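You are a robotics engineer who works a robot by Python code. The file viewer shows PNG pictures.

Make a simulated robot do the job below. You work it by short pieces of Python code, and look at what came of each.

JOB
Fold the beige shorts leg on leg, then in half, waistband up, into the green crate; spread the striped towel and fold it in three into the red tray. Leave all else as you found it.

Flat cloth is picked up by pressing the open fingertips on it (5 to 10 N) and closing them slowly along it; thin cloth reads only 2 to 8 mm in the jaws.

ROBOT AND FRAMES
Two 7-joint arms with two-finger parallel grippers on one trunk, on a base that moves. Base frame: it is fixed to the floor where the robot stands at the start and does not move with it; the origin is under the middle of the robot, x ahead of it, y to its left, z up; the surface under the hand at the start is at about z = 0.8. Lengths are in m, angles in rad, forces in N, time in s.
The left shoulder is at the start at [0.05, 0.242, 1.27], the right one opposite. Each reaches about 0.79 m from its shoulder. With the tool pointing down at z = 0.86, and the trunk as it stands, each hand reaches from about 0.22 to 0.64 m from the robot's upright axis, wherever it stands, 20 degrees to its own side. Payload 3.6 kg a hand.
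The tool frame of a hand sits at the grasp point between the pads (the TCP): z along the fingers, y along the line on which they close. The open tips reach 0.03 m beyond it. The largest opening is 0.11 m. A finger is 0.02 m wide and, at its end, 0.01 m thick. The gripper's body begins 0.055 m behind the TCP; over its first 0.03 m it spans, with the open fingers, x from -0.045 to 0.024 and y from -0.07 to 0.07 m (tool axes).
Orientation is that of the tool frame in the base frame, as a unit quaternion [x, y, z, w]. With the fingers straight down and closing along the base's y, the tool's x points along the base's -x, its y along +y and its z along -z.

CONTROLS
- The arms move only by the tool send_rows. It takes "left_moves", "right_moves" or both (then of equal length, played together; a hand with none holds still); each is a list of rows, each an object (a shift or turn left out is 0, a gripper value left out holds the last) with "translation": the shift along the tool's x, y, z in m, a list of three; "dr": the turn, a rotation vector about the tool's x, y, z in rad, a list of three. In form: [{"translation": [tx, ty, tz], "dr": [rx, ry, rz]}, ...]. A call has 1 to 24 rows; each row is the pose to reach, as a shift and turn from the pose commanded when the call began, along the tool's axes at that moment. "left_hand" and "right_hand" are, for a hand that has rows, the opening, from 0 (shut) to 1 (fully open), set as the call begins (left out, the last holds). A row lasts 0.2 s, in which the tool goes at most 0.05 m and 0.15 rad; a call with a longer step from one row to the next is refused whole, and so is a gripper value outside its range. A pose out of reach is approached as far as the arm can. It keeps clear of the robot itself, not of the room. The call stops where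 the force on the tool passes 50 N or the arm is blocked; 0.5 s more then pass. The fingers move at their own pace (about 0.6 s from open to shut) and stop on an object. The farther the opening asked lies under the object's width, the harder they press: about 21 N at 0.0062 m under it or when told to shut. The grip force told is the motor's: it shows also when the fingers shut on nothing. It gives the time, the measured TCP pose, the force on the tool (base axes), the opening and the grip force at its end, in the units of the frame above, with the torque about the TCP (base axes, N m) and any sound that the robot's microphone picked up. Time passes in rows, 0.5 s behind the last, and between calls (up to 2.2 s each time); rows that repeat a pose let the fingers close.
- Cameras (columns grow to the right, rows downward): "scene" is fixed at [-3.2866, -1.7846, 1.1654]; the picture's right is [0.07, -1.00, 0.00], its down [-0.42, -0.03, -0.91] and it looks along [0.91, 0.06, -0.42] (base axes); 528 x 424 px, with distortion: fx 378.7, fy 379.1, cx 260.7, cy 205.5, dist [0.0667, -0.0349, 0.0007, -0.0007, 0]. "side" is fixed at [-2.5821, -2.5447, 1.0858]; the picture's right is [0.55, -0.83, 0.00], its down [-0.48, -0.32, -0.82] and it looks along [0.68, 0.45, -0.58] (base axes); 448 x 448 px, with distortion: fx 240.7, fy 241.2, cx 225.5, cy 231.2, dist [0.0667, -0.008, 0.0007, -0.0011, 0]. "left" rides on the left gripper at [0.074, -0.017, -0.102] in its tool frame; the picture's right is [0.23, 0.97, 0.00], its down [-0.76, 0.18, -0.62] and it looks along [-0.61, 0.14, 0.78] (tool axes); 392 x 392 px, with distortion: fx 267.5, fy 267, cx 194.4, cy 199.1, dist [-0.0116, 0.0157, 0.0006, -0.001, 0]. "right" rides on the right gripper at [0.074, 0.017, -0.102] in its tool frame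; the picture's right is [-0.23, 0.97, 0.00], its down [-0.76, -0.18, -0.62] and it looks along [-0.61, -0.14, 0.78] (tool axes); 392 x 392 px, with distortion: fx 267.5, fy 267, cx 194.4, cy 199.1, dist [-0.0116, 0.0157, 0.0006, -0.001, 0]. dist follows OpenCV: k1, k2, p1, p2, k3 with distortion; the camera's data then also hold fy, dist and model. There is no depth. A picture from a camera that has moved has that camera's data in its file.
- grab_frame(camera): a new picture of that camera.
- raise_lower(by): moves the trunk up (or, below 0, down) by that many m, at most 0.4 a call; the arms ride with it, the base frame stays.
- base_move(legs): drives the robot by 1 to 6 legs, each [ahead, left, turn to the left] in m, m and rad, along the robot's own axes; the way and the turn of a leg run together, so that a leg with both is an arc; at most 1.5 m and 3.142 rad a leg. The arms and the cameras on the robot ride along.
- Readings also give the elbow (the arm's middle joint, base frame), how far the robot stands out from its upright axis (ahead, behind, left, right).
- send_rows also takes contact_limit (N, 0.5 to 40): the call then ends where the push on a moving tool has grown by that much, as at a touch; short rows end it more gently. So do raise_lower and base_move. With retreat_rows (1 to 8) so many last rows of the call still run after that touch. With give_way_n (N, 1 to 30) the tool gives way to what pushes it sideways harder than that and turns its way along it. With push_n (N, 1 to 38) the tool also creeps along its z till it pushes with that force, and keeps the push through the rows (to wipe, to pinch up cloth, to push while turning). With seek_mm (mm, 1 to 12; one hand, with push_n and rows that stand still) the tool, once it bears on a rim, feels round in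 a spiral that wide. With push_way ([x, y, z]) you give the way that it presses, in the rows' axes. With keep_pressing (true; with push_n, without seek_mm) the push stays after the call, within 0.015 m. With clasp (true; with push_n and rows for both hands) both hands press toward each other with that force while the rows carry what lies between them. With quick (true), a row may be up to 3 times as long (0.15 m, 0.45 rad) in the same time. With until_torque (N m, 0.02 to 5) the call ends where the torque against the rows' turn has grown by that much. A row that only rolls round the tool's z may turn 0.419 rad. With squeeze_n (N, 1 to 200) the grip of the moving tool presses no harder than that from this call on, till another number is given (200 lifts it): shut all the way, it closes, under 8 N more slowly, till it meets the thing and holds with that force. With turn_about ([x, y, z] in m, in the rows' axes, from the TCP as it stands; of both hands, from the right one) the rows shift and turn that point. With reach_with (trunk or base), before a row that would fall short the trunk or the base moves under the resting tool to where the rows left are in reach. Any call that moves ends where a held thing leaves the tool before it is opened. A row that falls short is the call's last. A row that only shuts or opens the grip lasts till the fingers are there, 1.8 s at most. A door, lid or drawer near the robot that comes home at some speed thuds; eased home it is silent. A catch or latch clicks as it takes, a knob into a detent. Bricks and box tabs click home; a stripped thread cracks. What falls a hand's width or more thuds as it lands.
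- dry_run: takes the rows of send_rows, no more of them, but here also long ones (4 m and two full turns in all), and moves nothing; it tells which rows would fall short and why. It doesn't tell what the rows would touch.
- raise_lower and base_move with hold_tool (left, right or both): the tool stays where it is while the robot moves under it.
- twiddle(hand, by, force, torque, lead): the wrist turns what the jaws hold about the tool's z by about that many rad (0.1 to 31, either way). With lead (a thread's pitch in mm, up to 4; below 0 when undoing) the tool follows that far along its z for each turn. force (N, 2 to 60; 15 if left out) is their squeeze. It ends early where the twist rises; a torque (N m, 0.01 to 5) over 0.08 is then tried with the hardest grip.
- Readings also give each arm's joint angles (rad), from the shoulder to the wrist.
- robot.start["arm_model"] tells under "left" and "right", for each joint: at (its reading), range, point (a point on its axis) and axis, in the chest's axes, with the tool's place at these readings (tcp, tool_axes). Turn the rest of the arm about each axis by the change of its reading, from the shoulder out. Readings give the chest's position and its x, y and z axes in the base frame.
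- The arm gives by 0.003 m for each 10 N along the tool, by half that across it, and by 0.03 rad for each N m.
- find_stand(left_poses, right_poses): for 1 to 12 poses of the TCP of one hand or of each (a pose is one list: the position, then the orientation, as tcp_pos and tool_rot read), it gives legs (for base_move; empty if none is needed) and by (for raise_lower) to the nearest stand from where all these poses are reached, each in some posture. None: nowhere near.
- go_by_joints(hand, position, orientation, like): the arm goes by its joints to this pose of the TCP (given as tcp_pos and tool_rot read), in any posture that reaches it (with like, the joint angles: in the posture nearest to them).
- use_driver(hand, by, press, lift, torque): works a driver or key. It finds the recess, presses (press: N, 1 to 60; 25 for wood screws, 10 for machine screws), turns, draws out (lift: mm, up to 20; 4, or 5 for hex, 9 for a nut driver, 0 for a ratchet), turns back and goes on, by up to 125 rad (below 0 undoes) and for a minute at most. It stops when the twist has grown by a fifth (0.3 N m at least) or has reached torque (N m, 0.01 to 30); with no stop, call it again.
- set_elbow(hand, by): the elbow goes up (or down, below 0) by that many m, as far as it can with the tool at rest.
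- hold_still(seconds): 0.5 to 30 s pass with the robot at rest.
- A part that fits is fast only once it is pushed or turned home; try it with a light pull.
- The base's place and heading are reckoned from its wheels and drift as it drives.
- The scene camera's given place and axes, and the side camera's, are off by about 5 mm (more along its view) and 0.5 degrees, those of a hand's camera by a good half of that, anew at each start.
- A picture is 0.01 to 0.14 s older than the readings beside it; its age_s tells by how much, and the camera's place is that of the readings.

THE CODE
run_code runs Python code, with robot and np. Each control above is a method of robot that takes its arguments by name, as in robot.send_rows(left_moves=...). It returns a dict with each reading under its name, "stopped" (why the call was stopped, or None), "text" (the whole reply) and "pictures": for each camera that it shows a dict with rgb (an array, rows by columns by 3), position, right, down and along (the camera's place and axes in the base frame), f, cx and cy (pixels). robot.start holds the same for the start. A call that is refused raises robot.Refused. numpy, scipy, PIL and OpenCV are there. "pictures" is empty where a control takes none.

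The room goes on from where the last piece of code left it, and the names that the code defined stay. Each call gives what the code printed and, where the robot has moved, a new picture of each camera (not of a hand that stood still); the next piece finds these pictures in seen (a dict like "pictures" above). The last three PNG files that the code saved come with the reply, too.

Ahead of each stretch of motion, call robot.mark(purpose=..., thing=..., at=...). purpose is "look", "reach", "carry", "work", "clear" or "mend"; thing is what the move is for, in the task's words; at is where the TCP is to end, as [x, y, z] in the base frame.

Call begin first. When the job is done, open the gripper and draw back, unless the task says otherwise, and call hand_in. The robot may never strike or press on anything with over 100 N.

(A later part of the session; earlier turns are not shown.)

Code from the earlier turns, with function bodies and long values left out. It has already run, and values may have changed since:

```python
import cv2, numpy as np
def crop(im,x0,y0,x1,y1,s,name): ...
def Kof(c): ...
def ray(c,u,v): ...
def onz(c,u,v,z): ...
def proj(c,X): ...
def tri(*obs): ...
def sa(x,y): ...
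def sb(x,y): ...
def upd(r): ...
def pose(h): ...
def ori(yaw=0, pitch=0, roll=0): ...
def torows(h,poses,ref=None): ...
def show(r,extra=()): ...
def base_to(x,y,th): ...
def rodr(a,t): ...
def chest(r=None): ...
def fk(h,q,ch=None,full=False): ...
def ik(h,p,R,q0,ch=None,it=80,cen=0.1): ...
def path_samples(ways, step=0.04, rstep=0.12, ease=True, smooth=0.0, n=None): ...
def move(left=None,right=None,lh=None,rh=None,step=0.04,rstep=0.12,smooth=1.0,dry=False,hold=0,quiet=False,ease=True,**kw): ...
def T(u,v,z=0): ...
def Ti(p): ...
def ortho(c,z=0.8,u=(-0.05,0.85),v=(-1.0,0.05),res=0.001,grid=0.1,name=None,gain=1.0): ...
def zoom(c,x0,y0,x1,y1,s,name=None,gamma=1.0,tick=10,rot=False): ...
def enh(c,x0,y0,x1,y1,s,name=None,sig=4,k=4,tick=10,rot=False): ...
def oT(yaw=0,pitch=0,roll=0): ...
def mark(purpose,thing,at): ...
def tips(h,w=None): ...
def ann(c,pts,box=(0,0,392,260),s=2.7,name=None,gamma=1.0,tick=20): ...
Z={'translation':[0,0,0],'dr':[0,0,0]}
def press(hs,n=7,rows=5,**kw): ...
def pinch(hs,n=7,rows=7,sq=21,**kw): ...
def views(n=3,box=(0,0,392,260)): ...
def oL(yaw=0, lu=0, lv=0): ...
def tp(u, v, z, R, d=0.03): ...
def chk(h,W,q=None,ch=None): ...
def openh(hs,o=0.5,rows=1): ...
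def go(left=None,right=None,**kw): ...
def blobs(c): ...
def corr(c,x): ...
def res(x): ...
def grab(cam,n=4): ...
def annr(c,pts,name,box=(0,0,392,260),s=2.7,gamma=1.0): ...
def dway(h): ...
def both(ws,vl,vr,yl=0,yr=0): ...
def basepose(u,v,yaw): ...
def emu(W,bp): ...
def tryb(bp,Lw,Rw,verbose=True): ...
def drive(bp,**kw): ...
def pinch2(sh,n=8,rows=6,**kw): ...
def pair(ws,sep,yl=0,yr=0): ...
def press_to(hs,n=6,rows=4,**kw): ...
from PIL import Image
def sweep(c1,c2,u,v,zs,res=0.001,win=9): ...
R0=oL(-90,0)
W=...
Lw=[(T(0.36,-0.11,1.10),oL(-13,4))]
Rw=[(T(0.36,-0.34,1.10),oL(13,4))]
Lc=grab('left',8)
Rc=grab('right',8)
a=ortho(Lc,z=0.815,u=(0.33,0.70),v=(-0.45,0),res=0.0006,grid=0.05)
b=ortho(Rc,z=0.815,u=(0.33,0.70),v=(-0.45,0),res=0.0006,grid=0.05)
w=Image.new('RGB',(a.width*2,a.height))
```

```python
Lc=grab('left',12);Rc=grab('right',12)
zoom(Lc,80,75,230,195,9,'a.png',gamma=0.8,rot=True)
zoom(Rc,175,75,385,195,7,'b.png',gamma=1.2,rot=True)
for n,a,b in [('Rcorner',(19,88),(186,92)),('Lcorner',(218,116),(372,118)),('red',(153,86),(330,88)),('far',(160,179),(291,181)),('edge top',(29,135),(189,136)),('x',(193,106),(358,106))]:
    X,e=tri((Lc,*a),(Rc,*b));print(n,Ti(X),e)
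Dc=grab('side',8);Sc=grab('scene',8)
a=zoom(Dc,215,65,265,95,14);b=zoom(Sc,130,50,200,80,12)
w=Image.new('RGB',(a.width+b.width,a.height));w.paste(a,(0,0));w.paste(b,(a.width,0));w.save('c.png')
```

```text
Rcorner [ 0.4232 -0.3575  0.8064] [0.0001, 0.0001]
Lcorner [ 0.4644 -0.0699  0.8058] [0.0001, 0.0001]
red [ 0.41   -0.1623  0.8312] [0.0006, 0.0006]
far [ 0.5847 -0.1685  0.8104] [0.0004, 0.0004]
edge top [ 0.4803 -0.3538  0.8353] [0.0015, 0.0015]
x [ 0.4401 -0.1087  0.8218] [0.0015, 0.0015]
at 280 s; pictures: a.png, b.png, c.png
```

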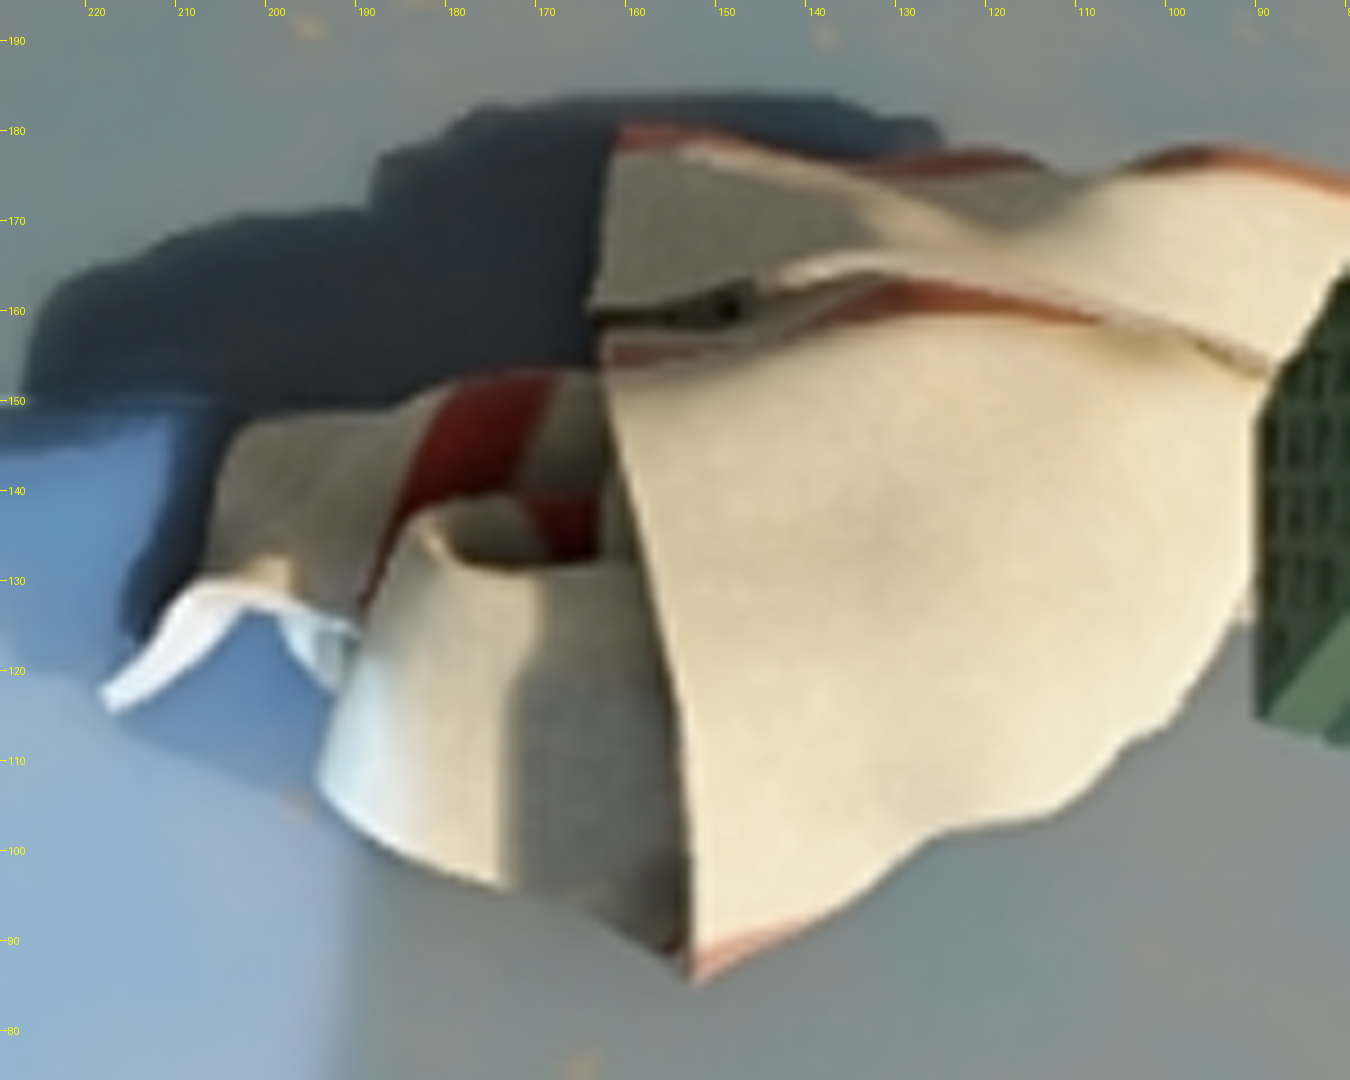

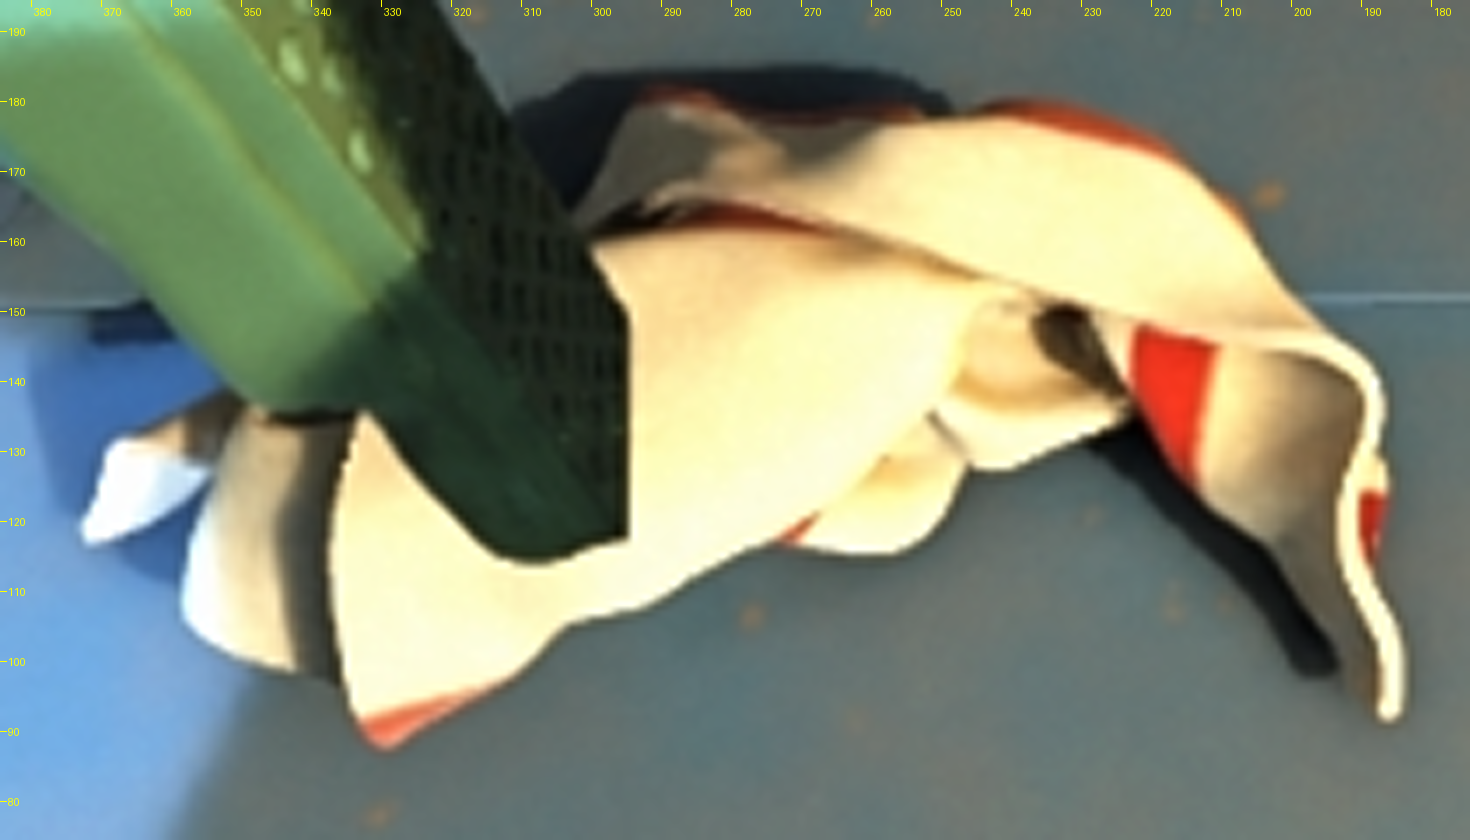

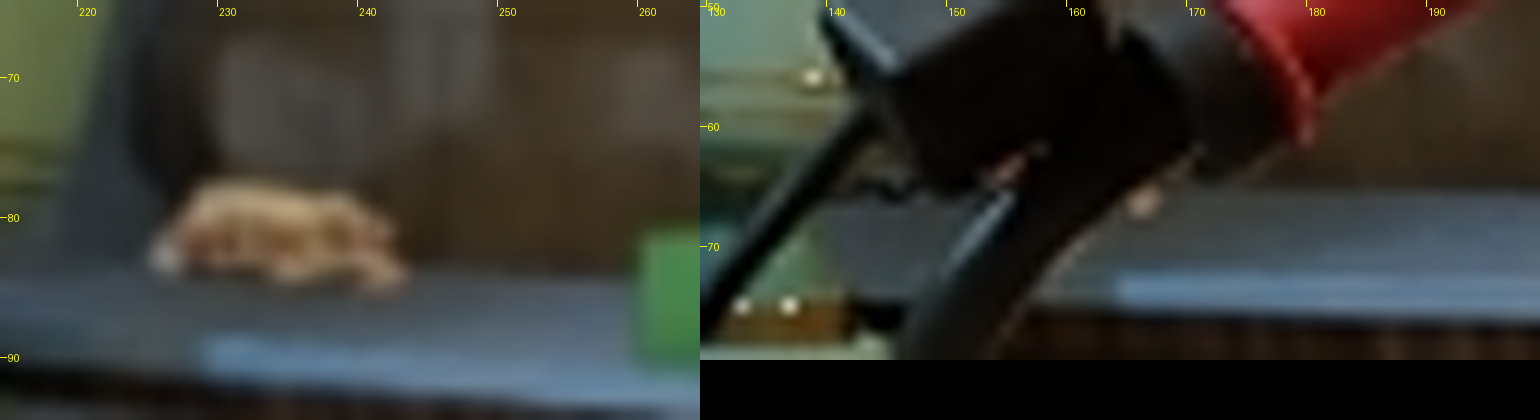

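```python
RA=oL(14,27,4)
gA=tp(0.447,-0.346,0.806,RA)
pre=(gA[0]-RA.apply([0,0,0.055]),RA)
move(right=[pre,gA],dry=True)
mark('reach','striped towel',gA[0])
r=go(right=[pre],rh=0.5)
Rc=grab('right',6);Lc=grab('left',6)
pts=[gA[0]+RA.apply([0,s*0.0275,0.03]) for s in (-1,0,1)]+[T(0.4232,-0.3575,0.8064)]
annr(Rc,pts,'a.png',box=(60,20,392,260),s=4)
annr(Lc,pts,'b.png',box=(0,20,240,200),s=4)
```

```text
dry 8 every row is in reach
dry 7 every row is in reach
left: p=[ 0.6794 -0.3676  1.1003] F=[-0.1, 0.3, 0.6] w=0.1097 ff=0.1 elb=[0.465, -0.1651, 1.237] q=[1.513, 0.583, -1.267, 1.417, 2.11, -2.142, 1.293]
right: p=[ 0.7056 -0.6107  0.882 ] F=[-0.2, -0.4, -0.4] w=0.0556 ff=0.0 elb=[0.4002, -0.8008, 1.1011] q=[1.07, 0.112, -1.274, 1.044, 0.972, -1.307, 1.119]
t=281.6 stopped=None base=[0.1083, -0.5294, -0.091] chest=[0.1386, -0.5275, 1.2685]
  > right joints allow a turn about the tool's z of: [2.443, -4.363]
at 282 s; pictures: scene, right, side, a.png, b.png
```

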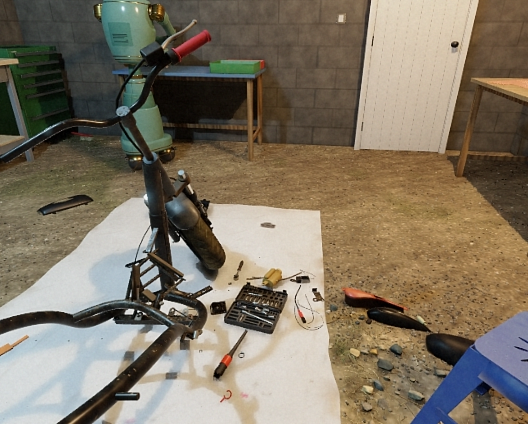

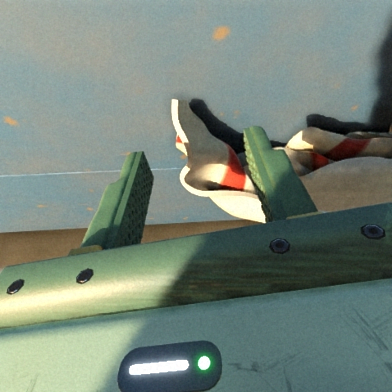

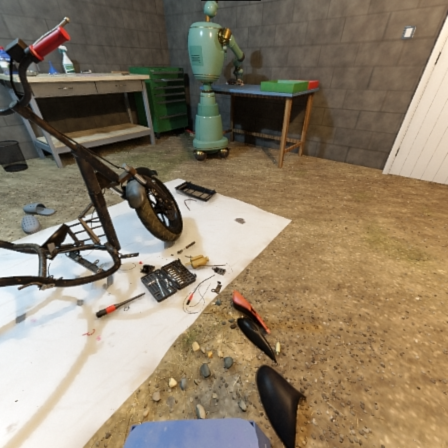

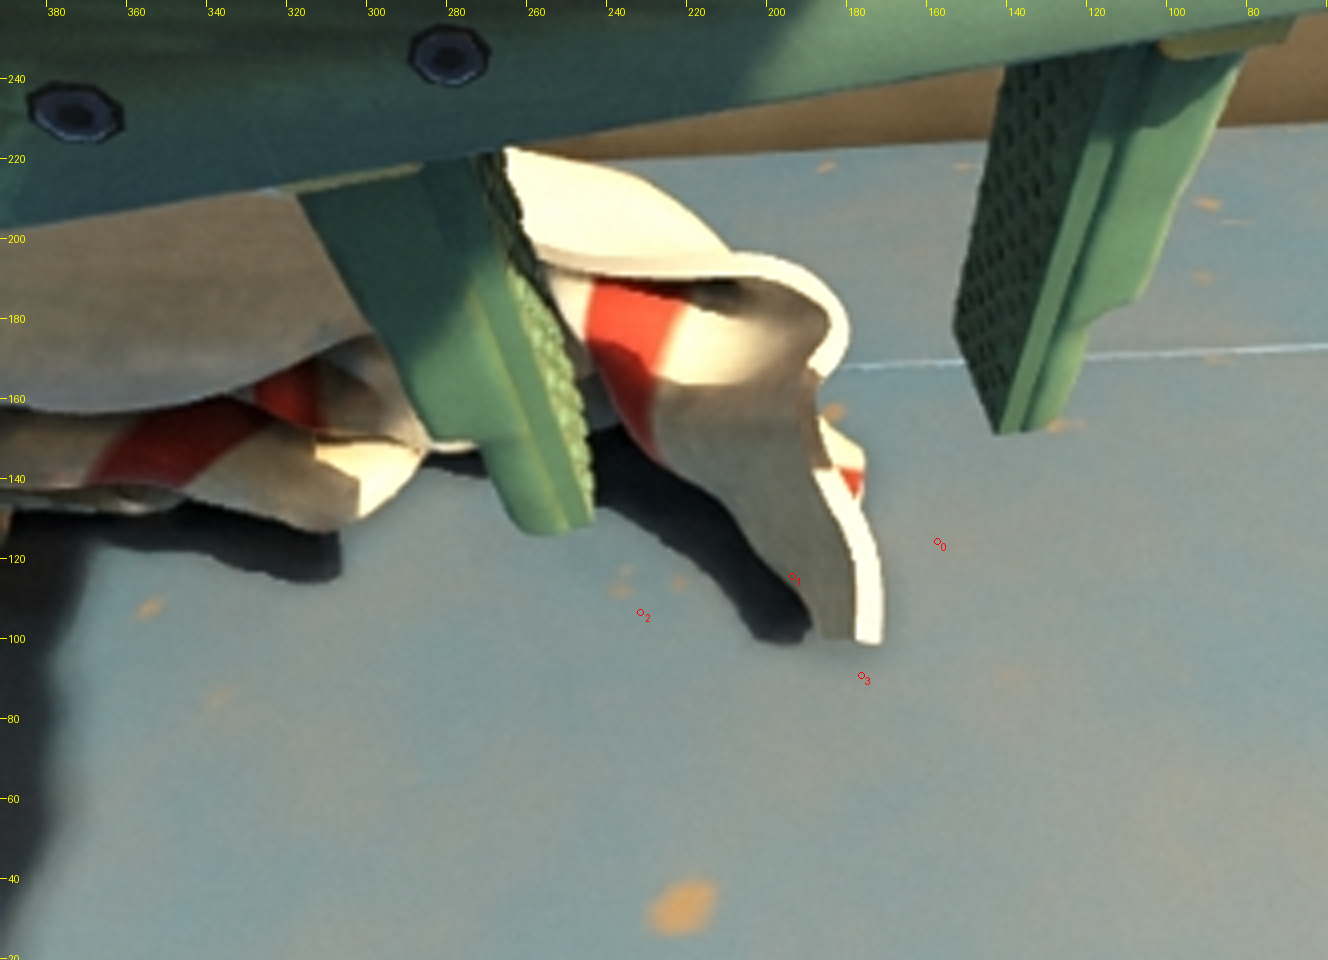

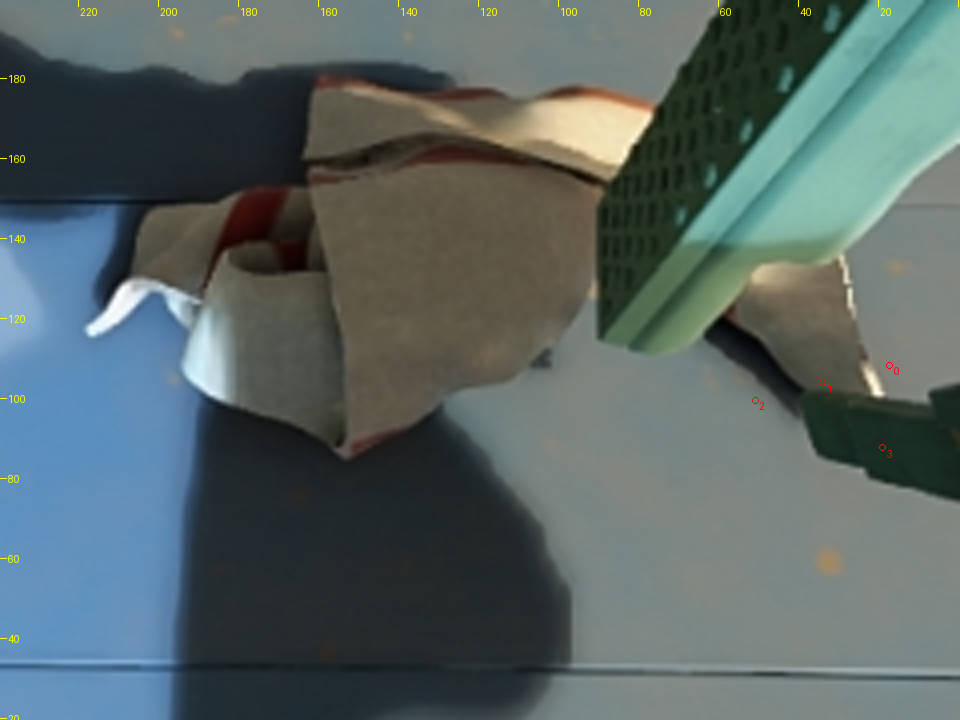

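```python
gA=tp(0.451,-0.349,0.807,RA)
r=go(right=[gA],step=0.02)
print(Ti(tips('right')[0]),Ti(tips('right')[1]))
r=upd(robot.send_rows(right_moves=[Z]*5,right_hand=0,squeeze_n=200));show(r)
Rc=grab('right',4)
annr(Rc,[],'a.png',box=(60,20,392,260),s=4)
```

```text
dry 4 every row is in reach
left: p=[ 0.6794 -0.3673  1.1002] F=[0.0, 0.4, 0.4] w=0.1097 ff=0.1 elb=[0.465, -0.1651, 1.237] q=[1.513, 0.583, -1.267, 1.417, 2.11, -2.142, 1.293]
right: p=[ 0.7318 -0.6139  0.8334] F=[-0.3, -0.4, -0.3] w=0.0556 ff=0.0 elb=[0.404, -0.7419, 1.1061] q=[1.08, -0.077, -1.278, 0.567, 0.949, -1.005, 0.831]
t=283.1 stopped=None base=[0.1083, -0.5294, -0.091] chest=[0.1384, -0.5268, 1.2685]
  > right joints allow a turn about the tool's z of: [2.269, -3.84]
[ 0.4569 -0.3752  0.808 ] [ 0.4437 -0.3212  0.8054]
left: p=[ 0.6794 -0.3675  1.1002] F=[-0.1, 0.2, 0.6] w=0.1097 ff=0.1 elb=[0.465, -0.1651, 1.237] q=[1.513, 0.583, -1.267, 1.417, 2.11, -2.142, 1.293]
right: p=[ 0.7322 -0.6149  0.8335] F=[0.0, -0.1, -0.2] w=0.0034 ff=21.2 elb=[0.4041, -0.7409, 1.1069] q=[1.082, -0.079, -1.276, 0.562, 0.951, -1.005, 0.826]
t=284.6 stopped=None base=[0.1083, -0.5294, -0.091] chest=[0.1384, -0.5271, 1.2685]
  > right joints allow a turn about the tool's z of: [2.269, -3.84]
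at 285 s; pictures: scene, right, side, a.png
```

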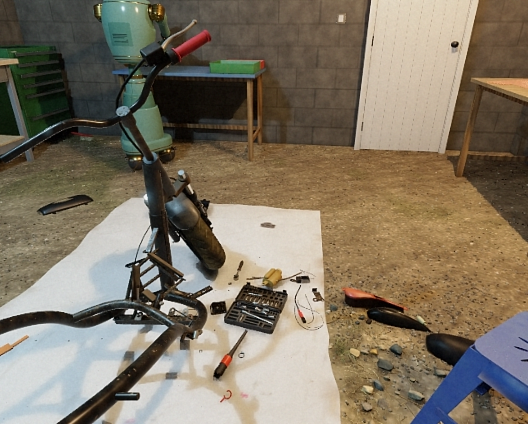

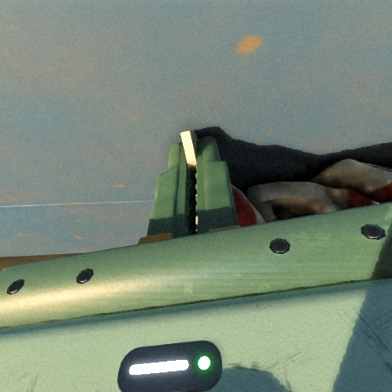

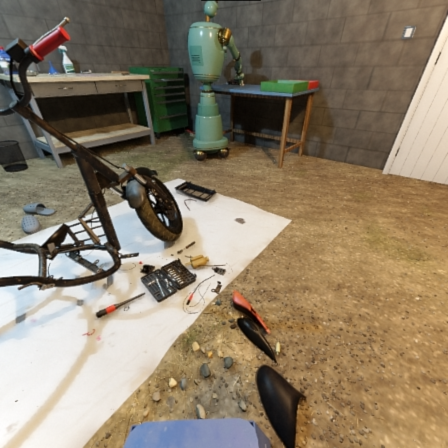

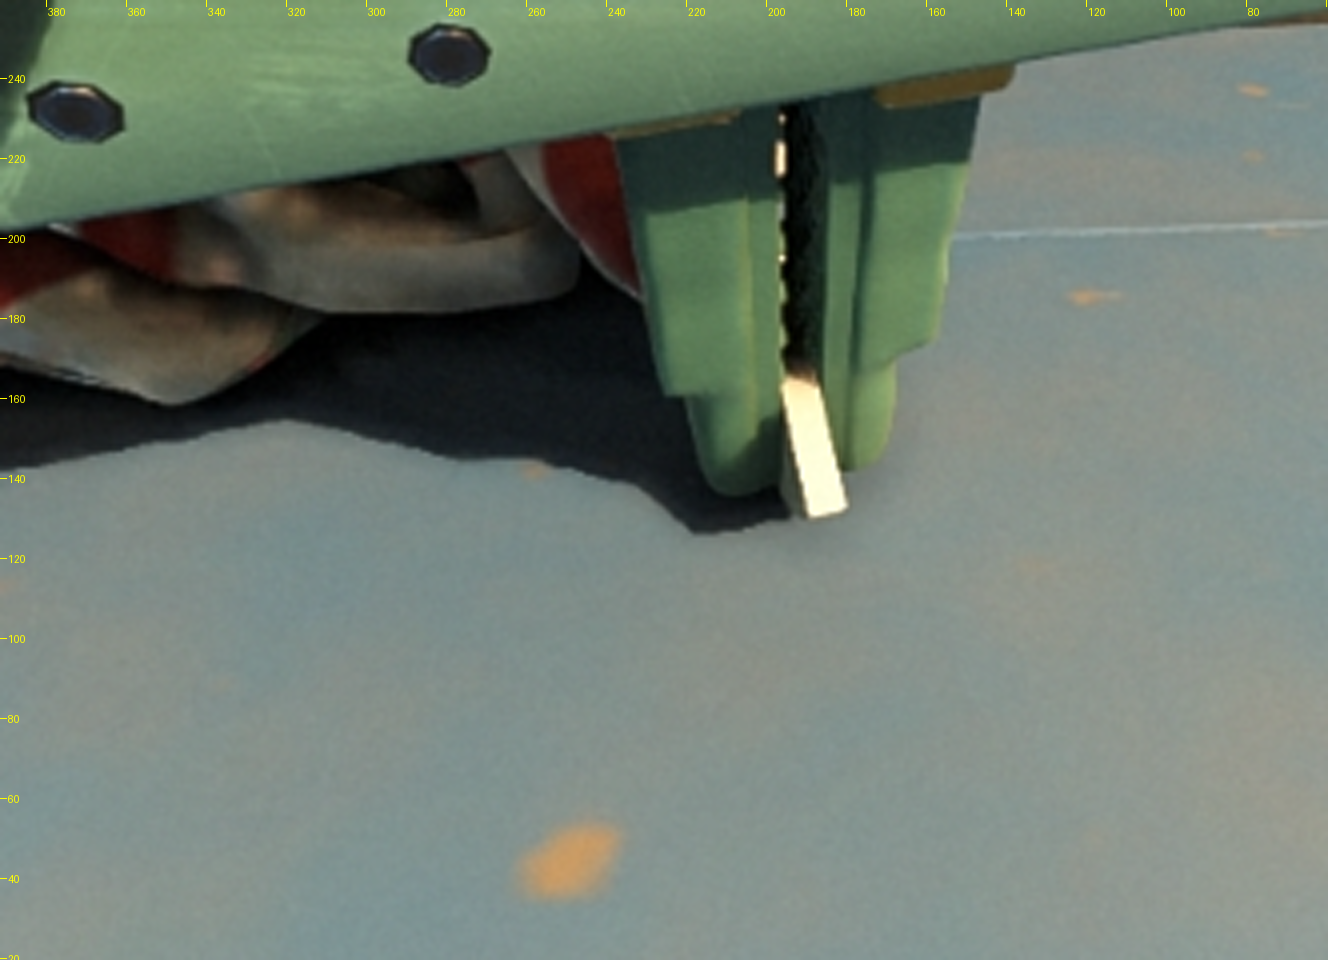

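```python
Rw=[tp(0.42,-0.36,0.90,oL(20,22)),tp(0.30,-0.47,1.0,oL(35,10)),tp(0.22,-0.54,1.03,oL(45,0))]
Lw=[(T(0.33,-0.13,1.10),oL(-18,2)),(T(0.28,-0.18,1.09),oL(-25,0)),(T(0.25,-0.22,1.08),oL(-30,-4))]
mark('work','striped towel',Rw[-1][0])
r=go(left=Lw,right=Rw,step=0.03)
Lc,Rc=views(6)
```

```text
dry 15 every row is in reach
left: p=[ 0.5596 -0.4661  1.0793] F=[0.2, 0.2, 0.2] w=0.1097 ff=0.1 elb=[0.4771, -0.1971, 1.232] q=[1.515, 0.476, -1.384, 1.744, 2.281, -2.157, 1.475]
right: p=[ 0.4959 -0.7805  1.0592] F=[0.6, -0.1, -0.8] w=0.0031 ff=21.2 elb=[0.326, -1.0111, 1.204] q=[1.319, 0.881, -1.22, 2.059, 2.182, -2.171, 1.117]
t=288.1 stopped=None base=[0.1083, -0.5293, -0.091] chest=[0.1385, -0.5271, 1.2683]
  > left joints allow a turn about the tool's z of: [4.887, -2.443]
  > right joints allow a turn about the tool's z of: [2.094, -4.538]
at 289 s; pictures: scene, right, left, side, a.png, b.png, c.png
```

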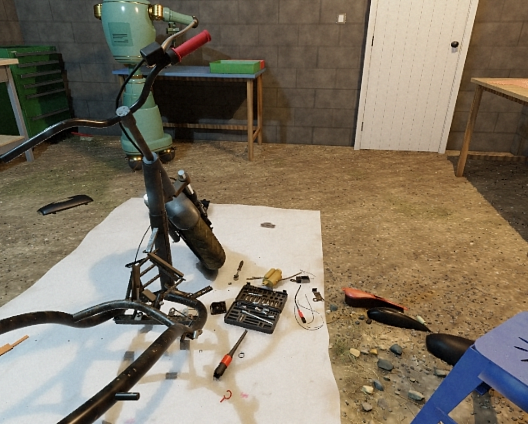

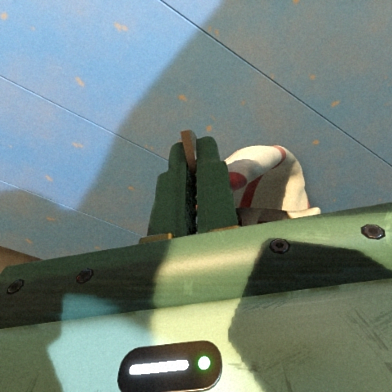

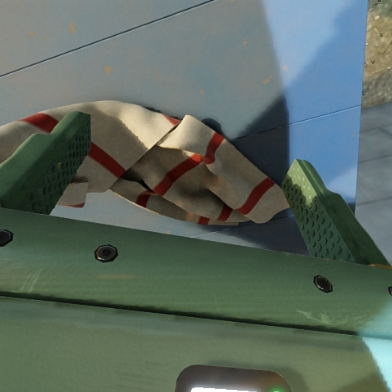

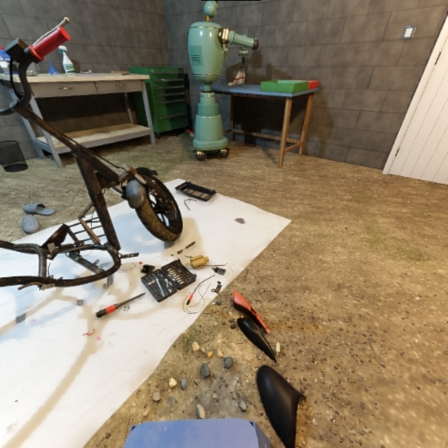

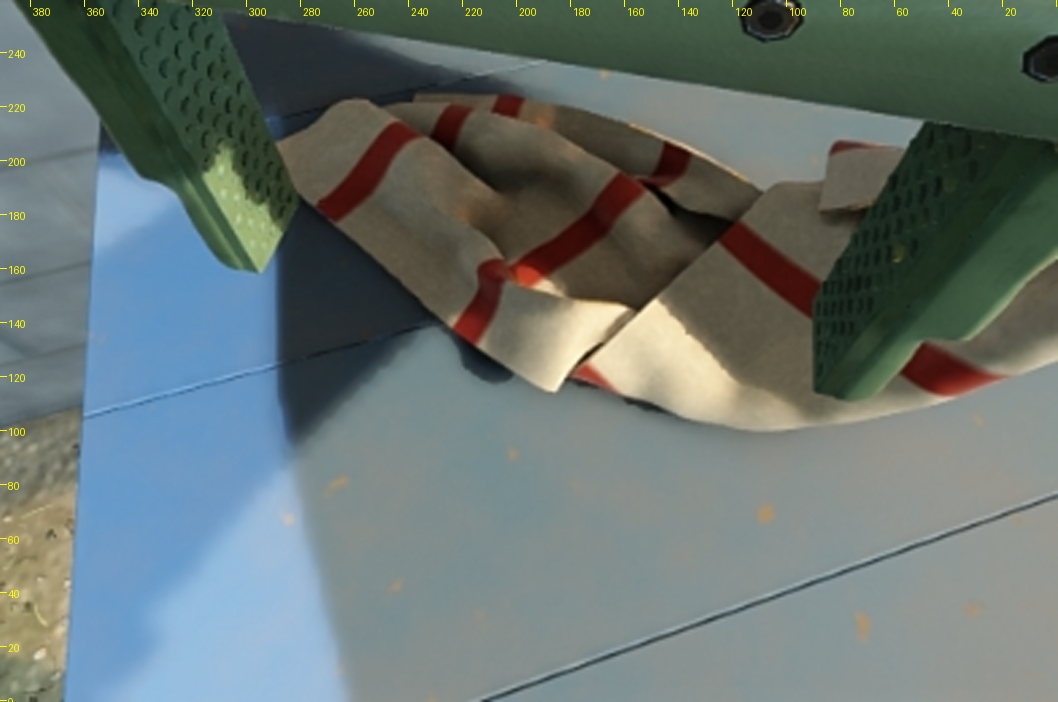

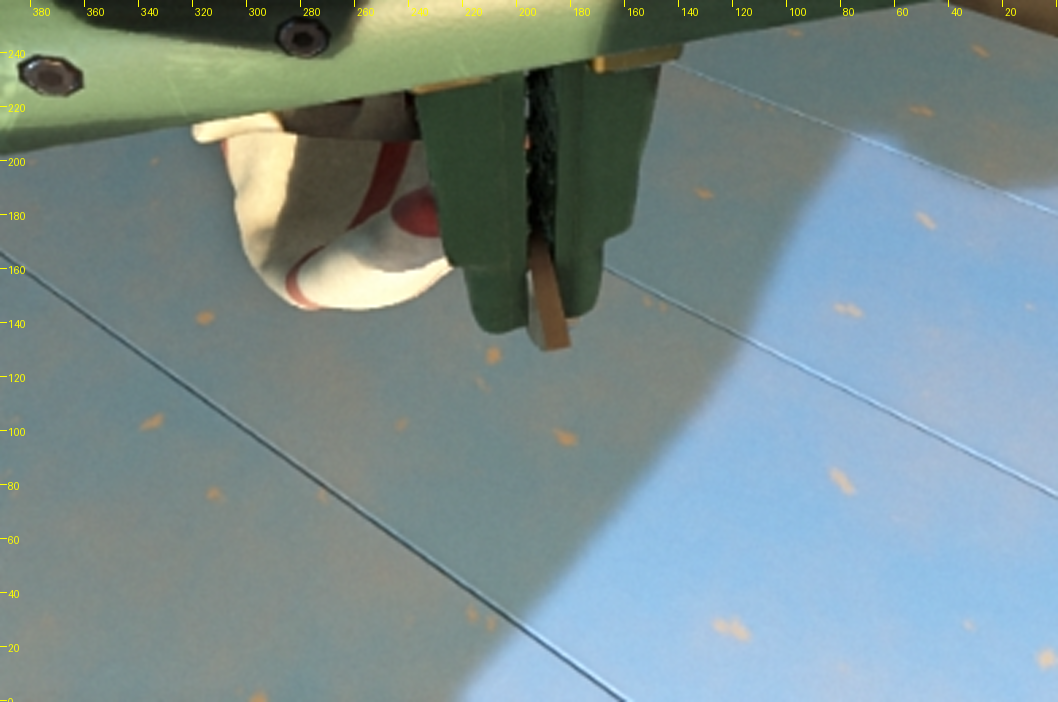

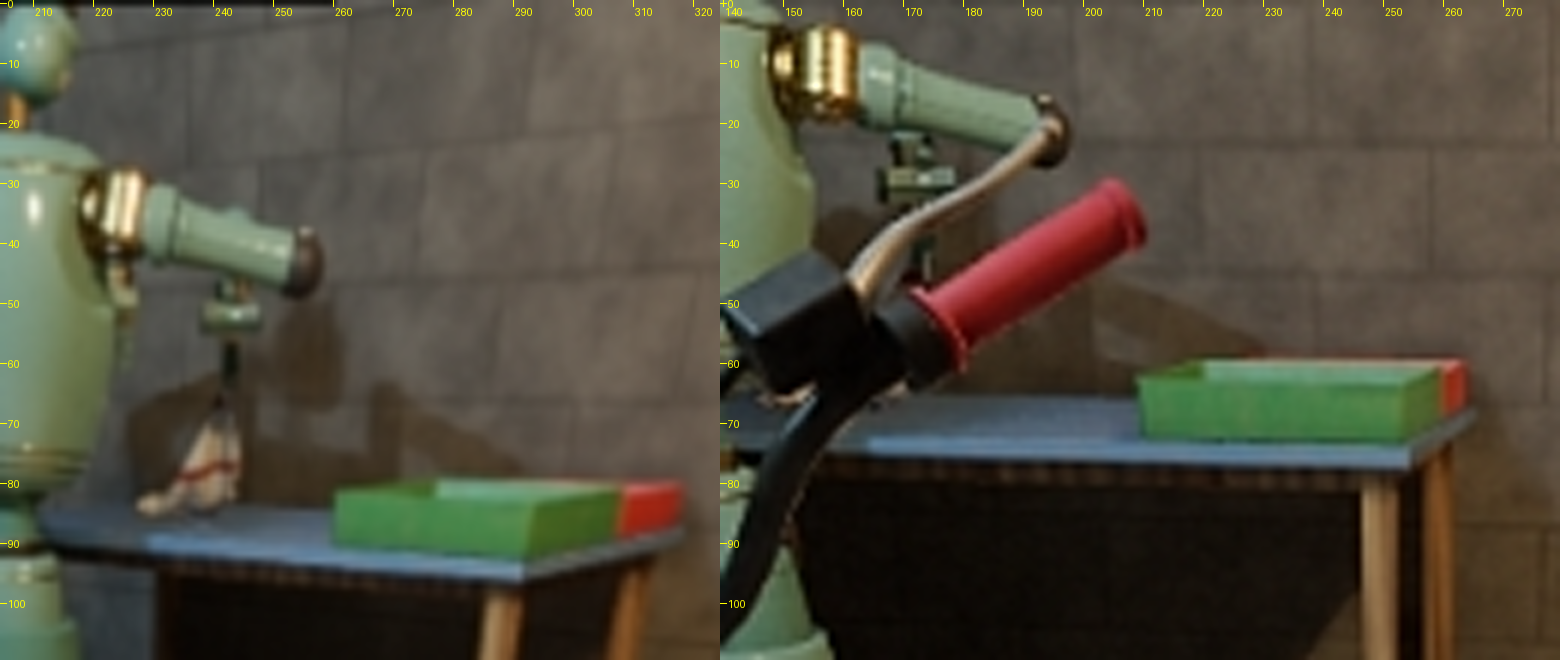

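```python
Lc=grab('left',10)
zoom(Lc,0,90,300,240,5,'a.png',gamma=0.7,rot=True)
ortho(Lc,z=0.81,u=(0.15,0.70),v=(-0.65,0),res=0.0006,grid=0.05,name='b.png',gain=1.4)
A=tips('right').mean(0)
for z in (0.80,0.82,0.84,0.86,0.88):
    p=onz(Lc,87,181,z);print(z,Ti(p),np.linalg.norm(p-A), Ti(onz(Lc,82,206,z)))
for a,b in [((186,114),(320,211)),((160,144),(288,213))]:
    X,e=tri((Lc,*a),(Rc,*b));print(Ti(X),e)
Dc=grab('side',10);zoom(Dc,220,55,260,95,20,'c.png')
TL1,TR1=Lc,Rc
```

```text
0.8 [ 0.3605 -0.4429  0.8   ] 0.2863616951872163 [ 0.405  -0.4779  0.8   ]
0.82 [ 0.3517 -0.4303  0.82  ] 0.2709259970450374 [ 0.3939 -0.4635  0.82  ]
0.84 [ 0.3429 -0.4177  0.84  ] 0.25704250753096636 [ 0.3828 -0.4491  0.84  ]
0.86 [ 0.3341 -0.4051  0.86  ] 0.2449752740163259 [ 0.3717 -0.4347  0.86  ]
0.88 [ 0.3252 -0.3925  0.88  ] 0.23500425204567882 [ 0.3606 -0.4203  0.88  ]
[ 0.296  -0.2461  0.8226] [0.0031, 0.0031]
[ 0.3247 -0.294   0.8283] [0.0028, 0.0028]
at 289 s; pictures: a.png, b.png, c.png
```

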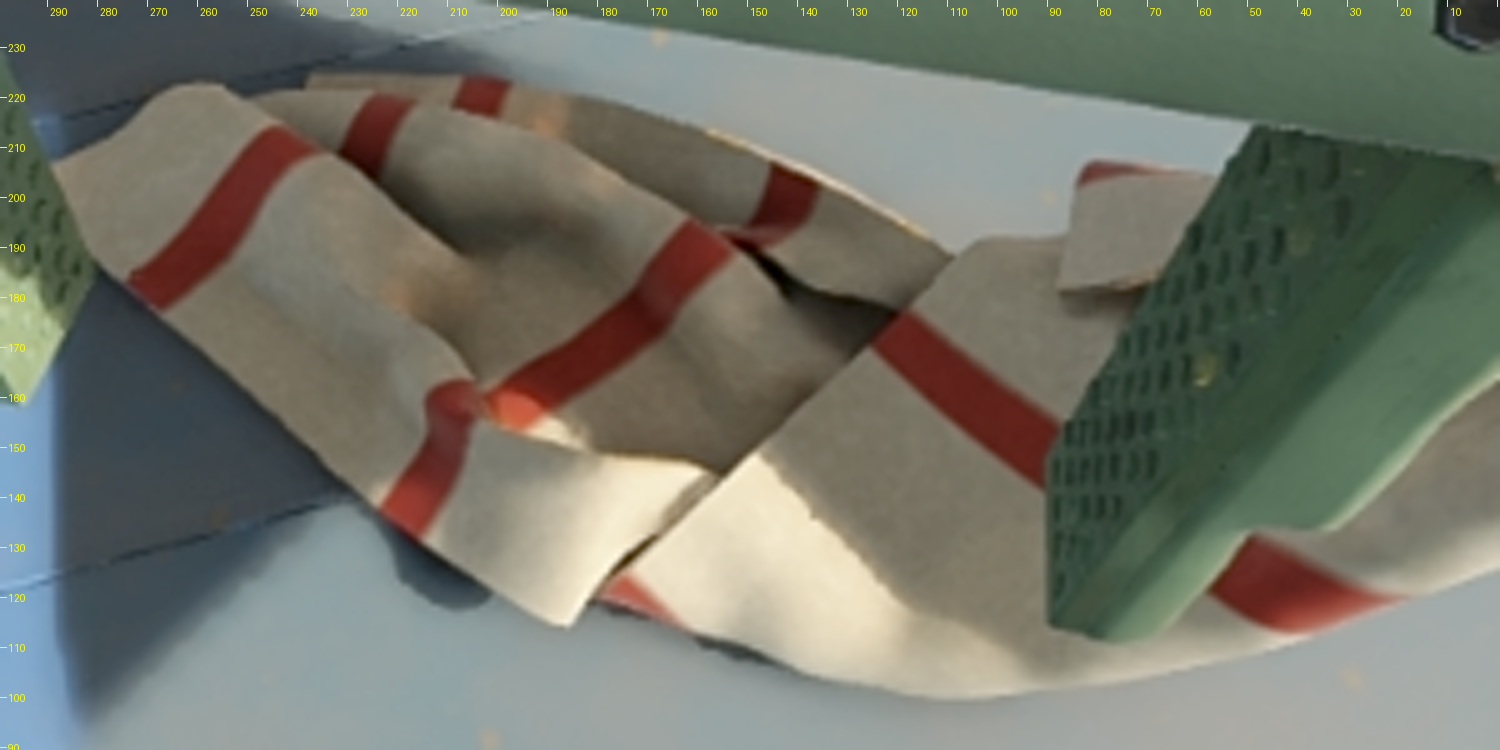

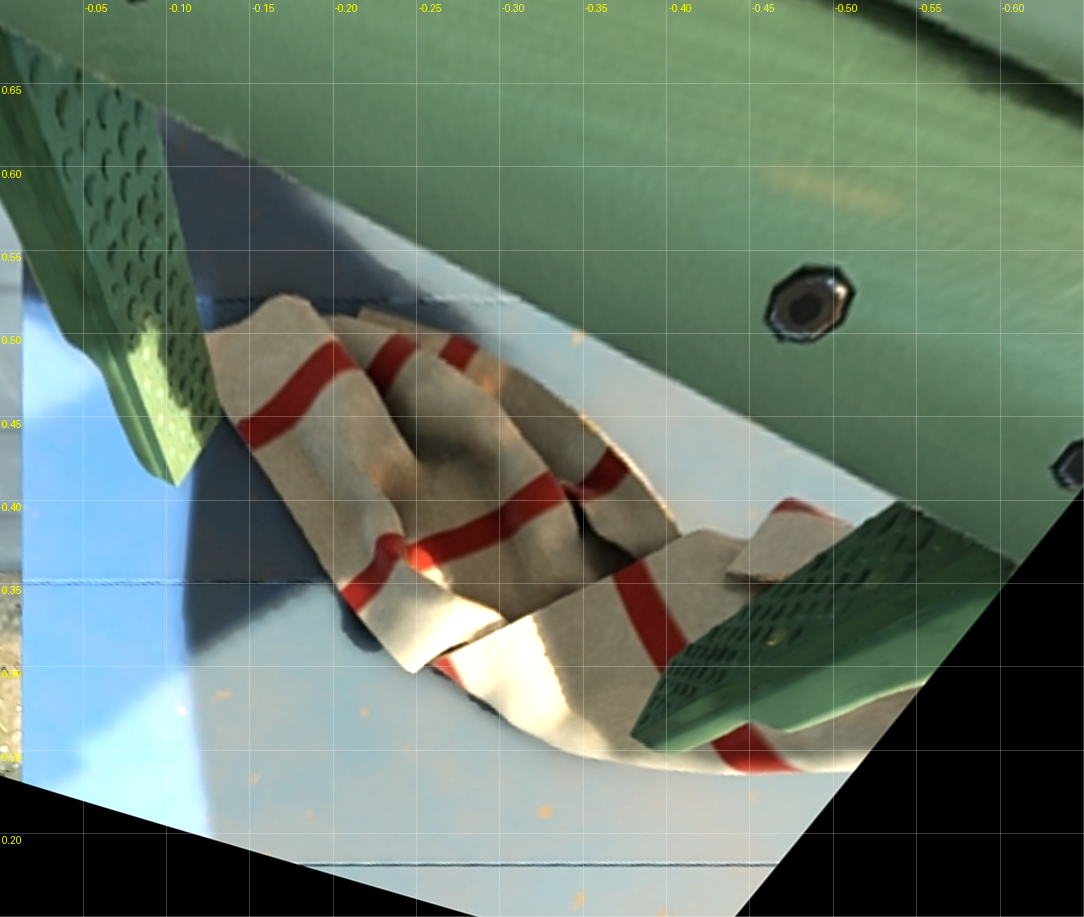

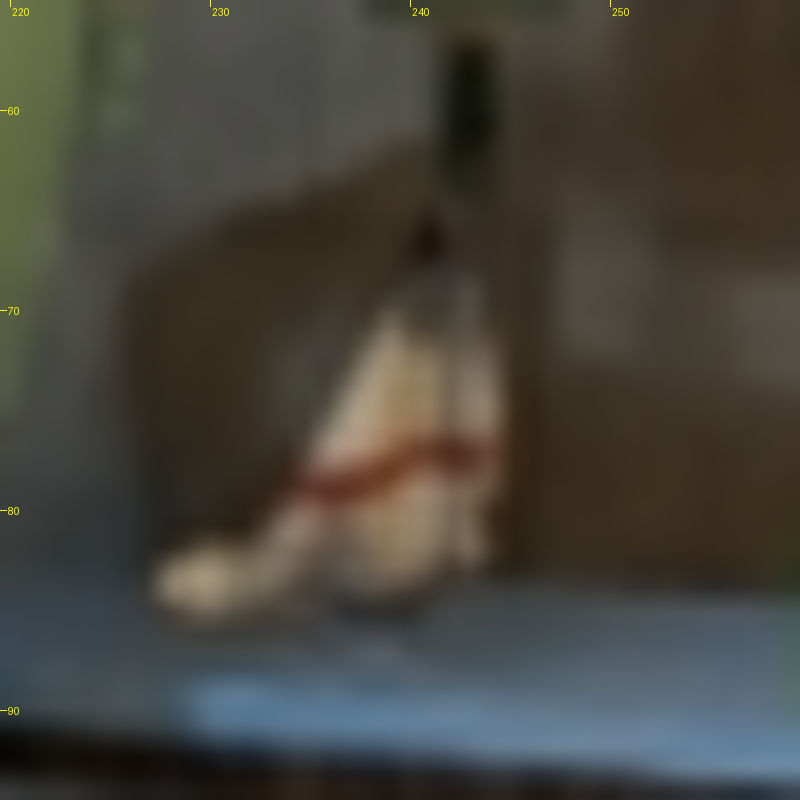

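```python
def oD(yaw,lean):
    # yaw in table frame, fingers leaning forward along that yaw
    return oL(yaw,lean*np.cos(np.radians(yaw)),lean*np.sin(np.radians(yaw)))
Rw=[tp(0.28,-0.52,1.16,oL(50,0))]
Lw=[tp(0.21,-0.31,0.98,oD(-45,35))]
mark('reach','striped towel',T(0.31,-0.44,0.93))
r=go(left=Lw,right=Rw,step=0.025,lh=0.7)
Lc,Rc=views(6)
```

```text
dry 7 every row is in reach
left: p=[ 0.4991 -0.5378  1.0048] F=[0.2, -0.1, 0.6] w=0.0767 ff=0.1 elb=[0.4109, -0.1739, 1.089] q=[0.942, 0.532, -1.225, 2.225, 1.162, -1.677, 1.196]
right: p=[ 0.5585 -0.7681  1.1902] F=[0.1, -0.3, -0.8] w=0.0031 ff=20.8 elb=[0.374, -0.9729, 1.2902] q=[1.714, 0.705, -1.286, 1.717, 2.578, -2.402, 1.086]
t=290.9 stopped=None base=[0.1083, -0.5294, -0.091] chest=[0.1384, -0.5273, 1.2681]
  > left joints allow a turn about the tool's z of: [5.236, -2.269]
  > right joints allow a turn about the tool's z of: [2.793, -4.363]
at 291 s; pictures: scene, right, left, side, a.png, b.png, c.png
```

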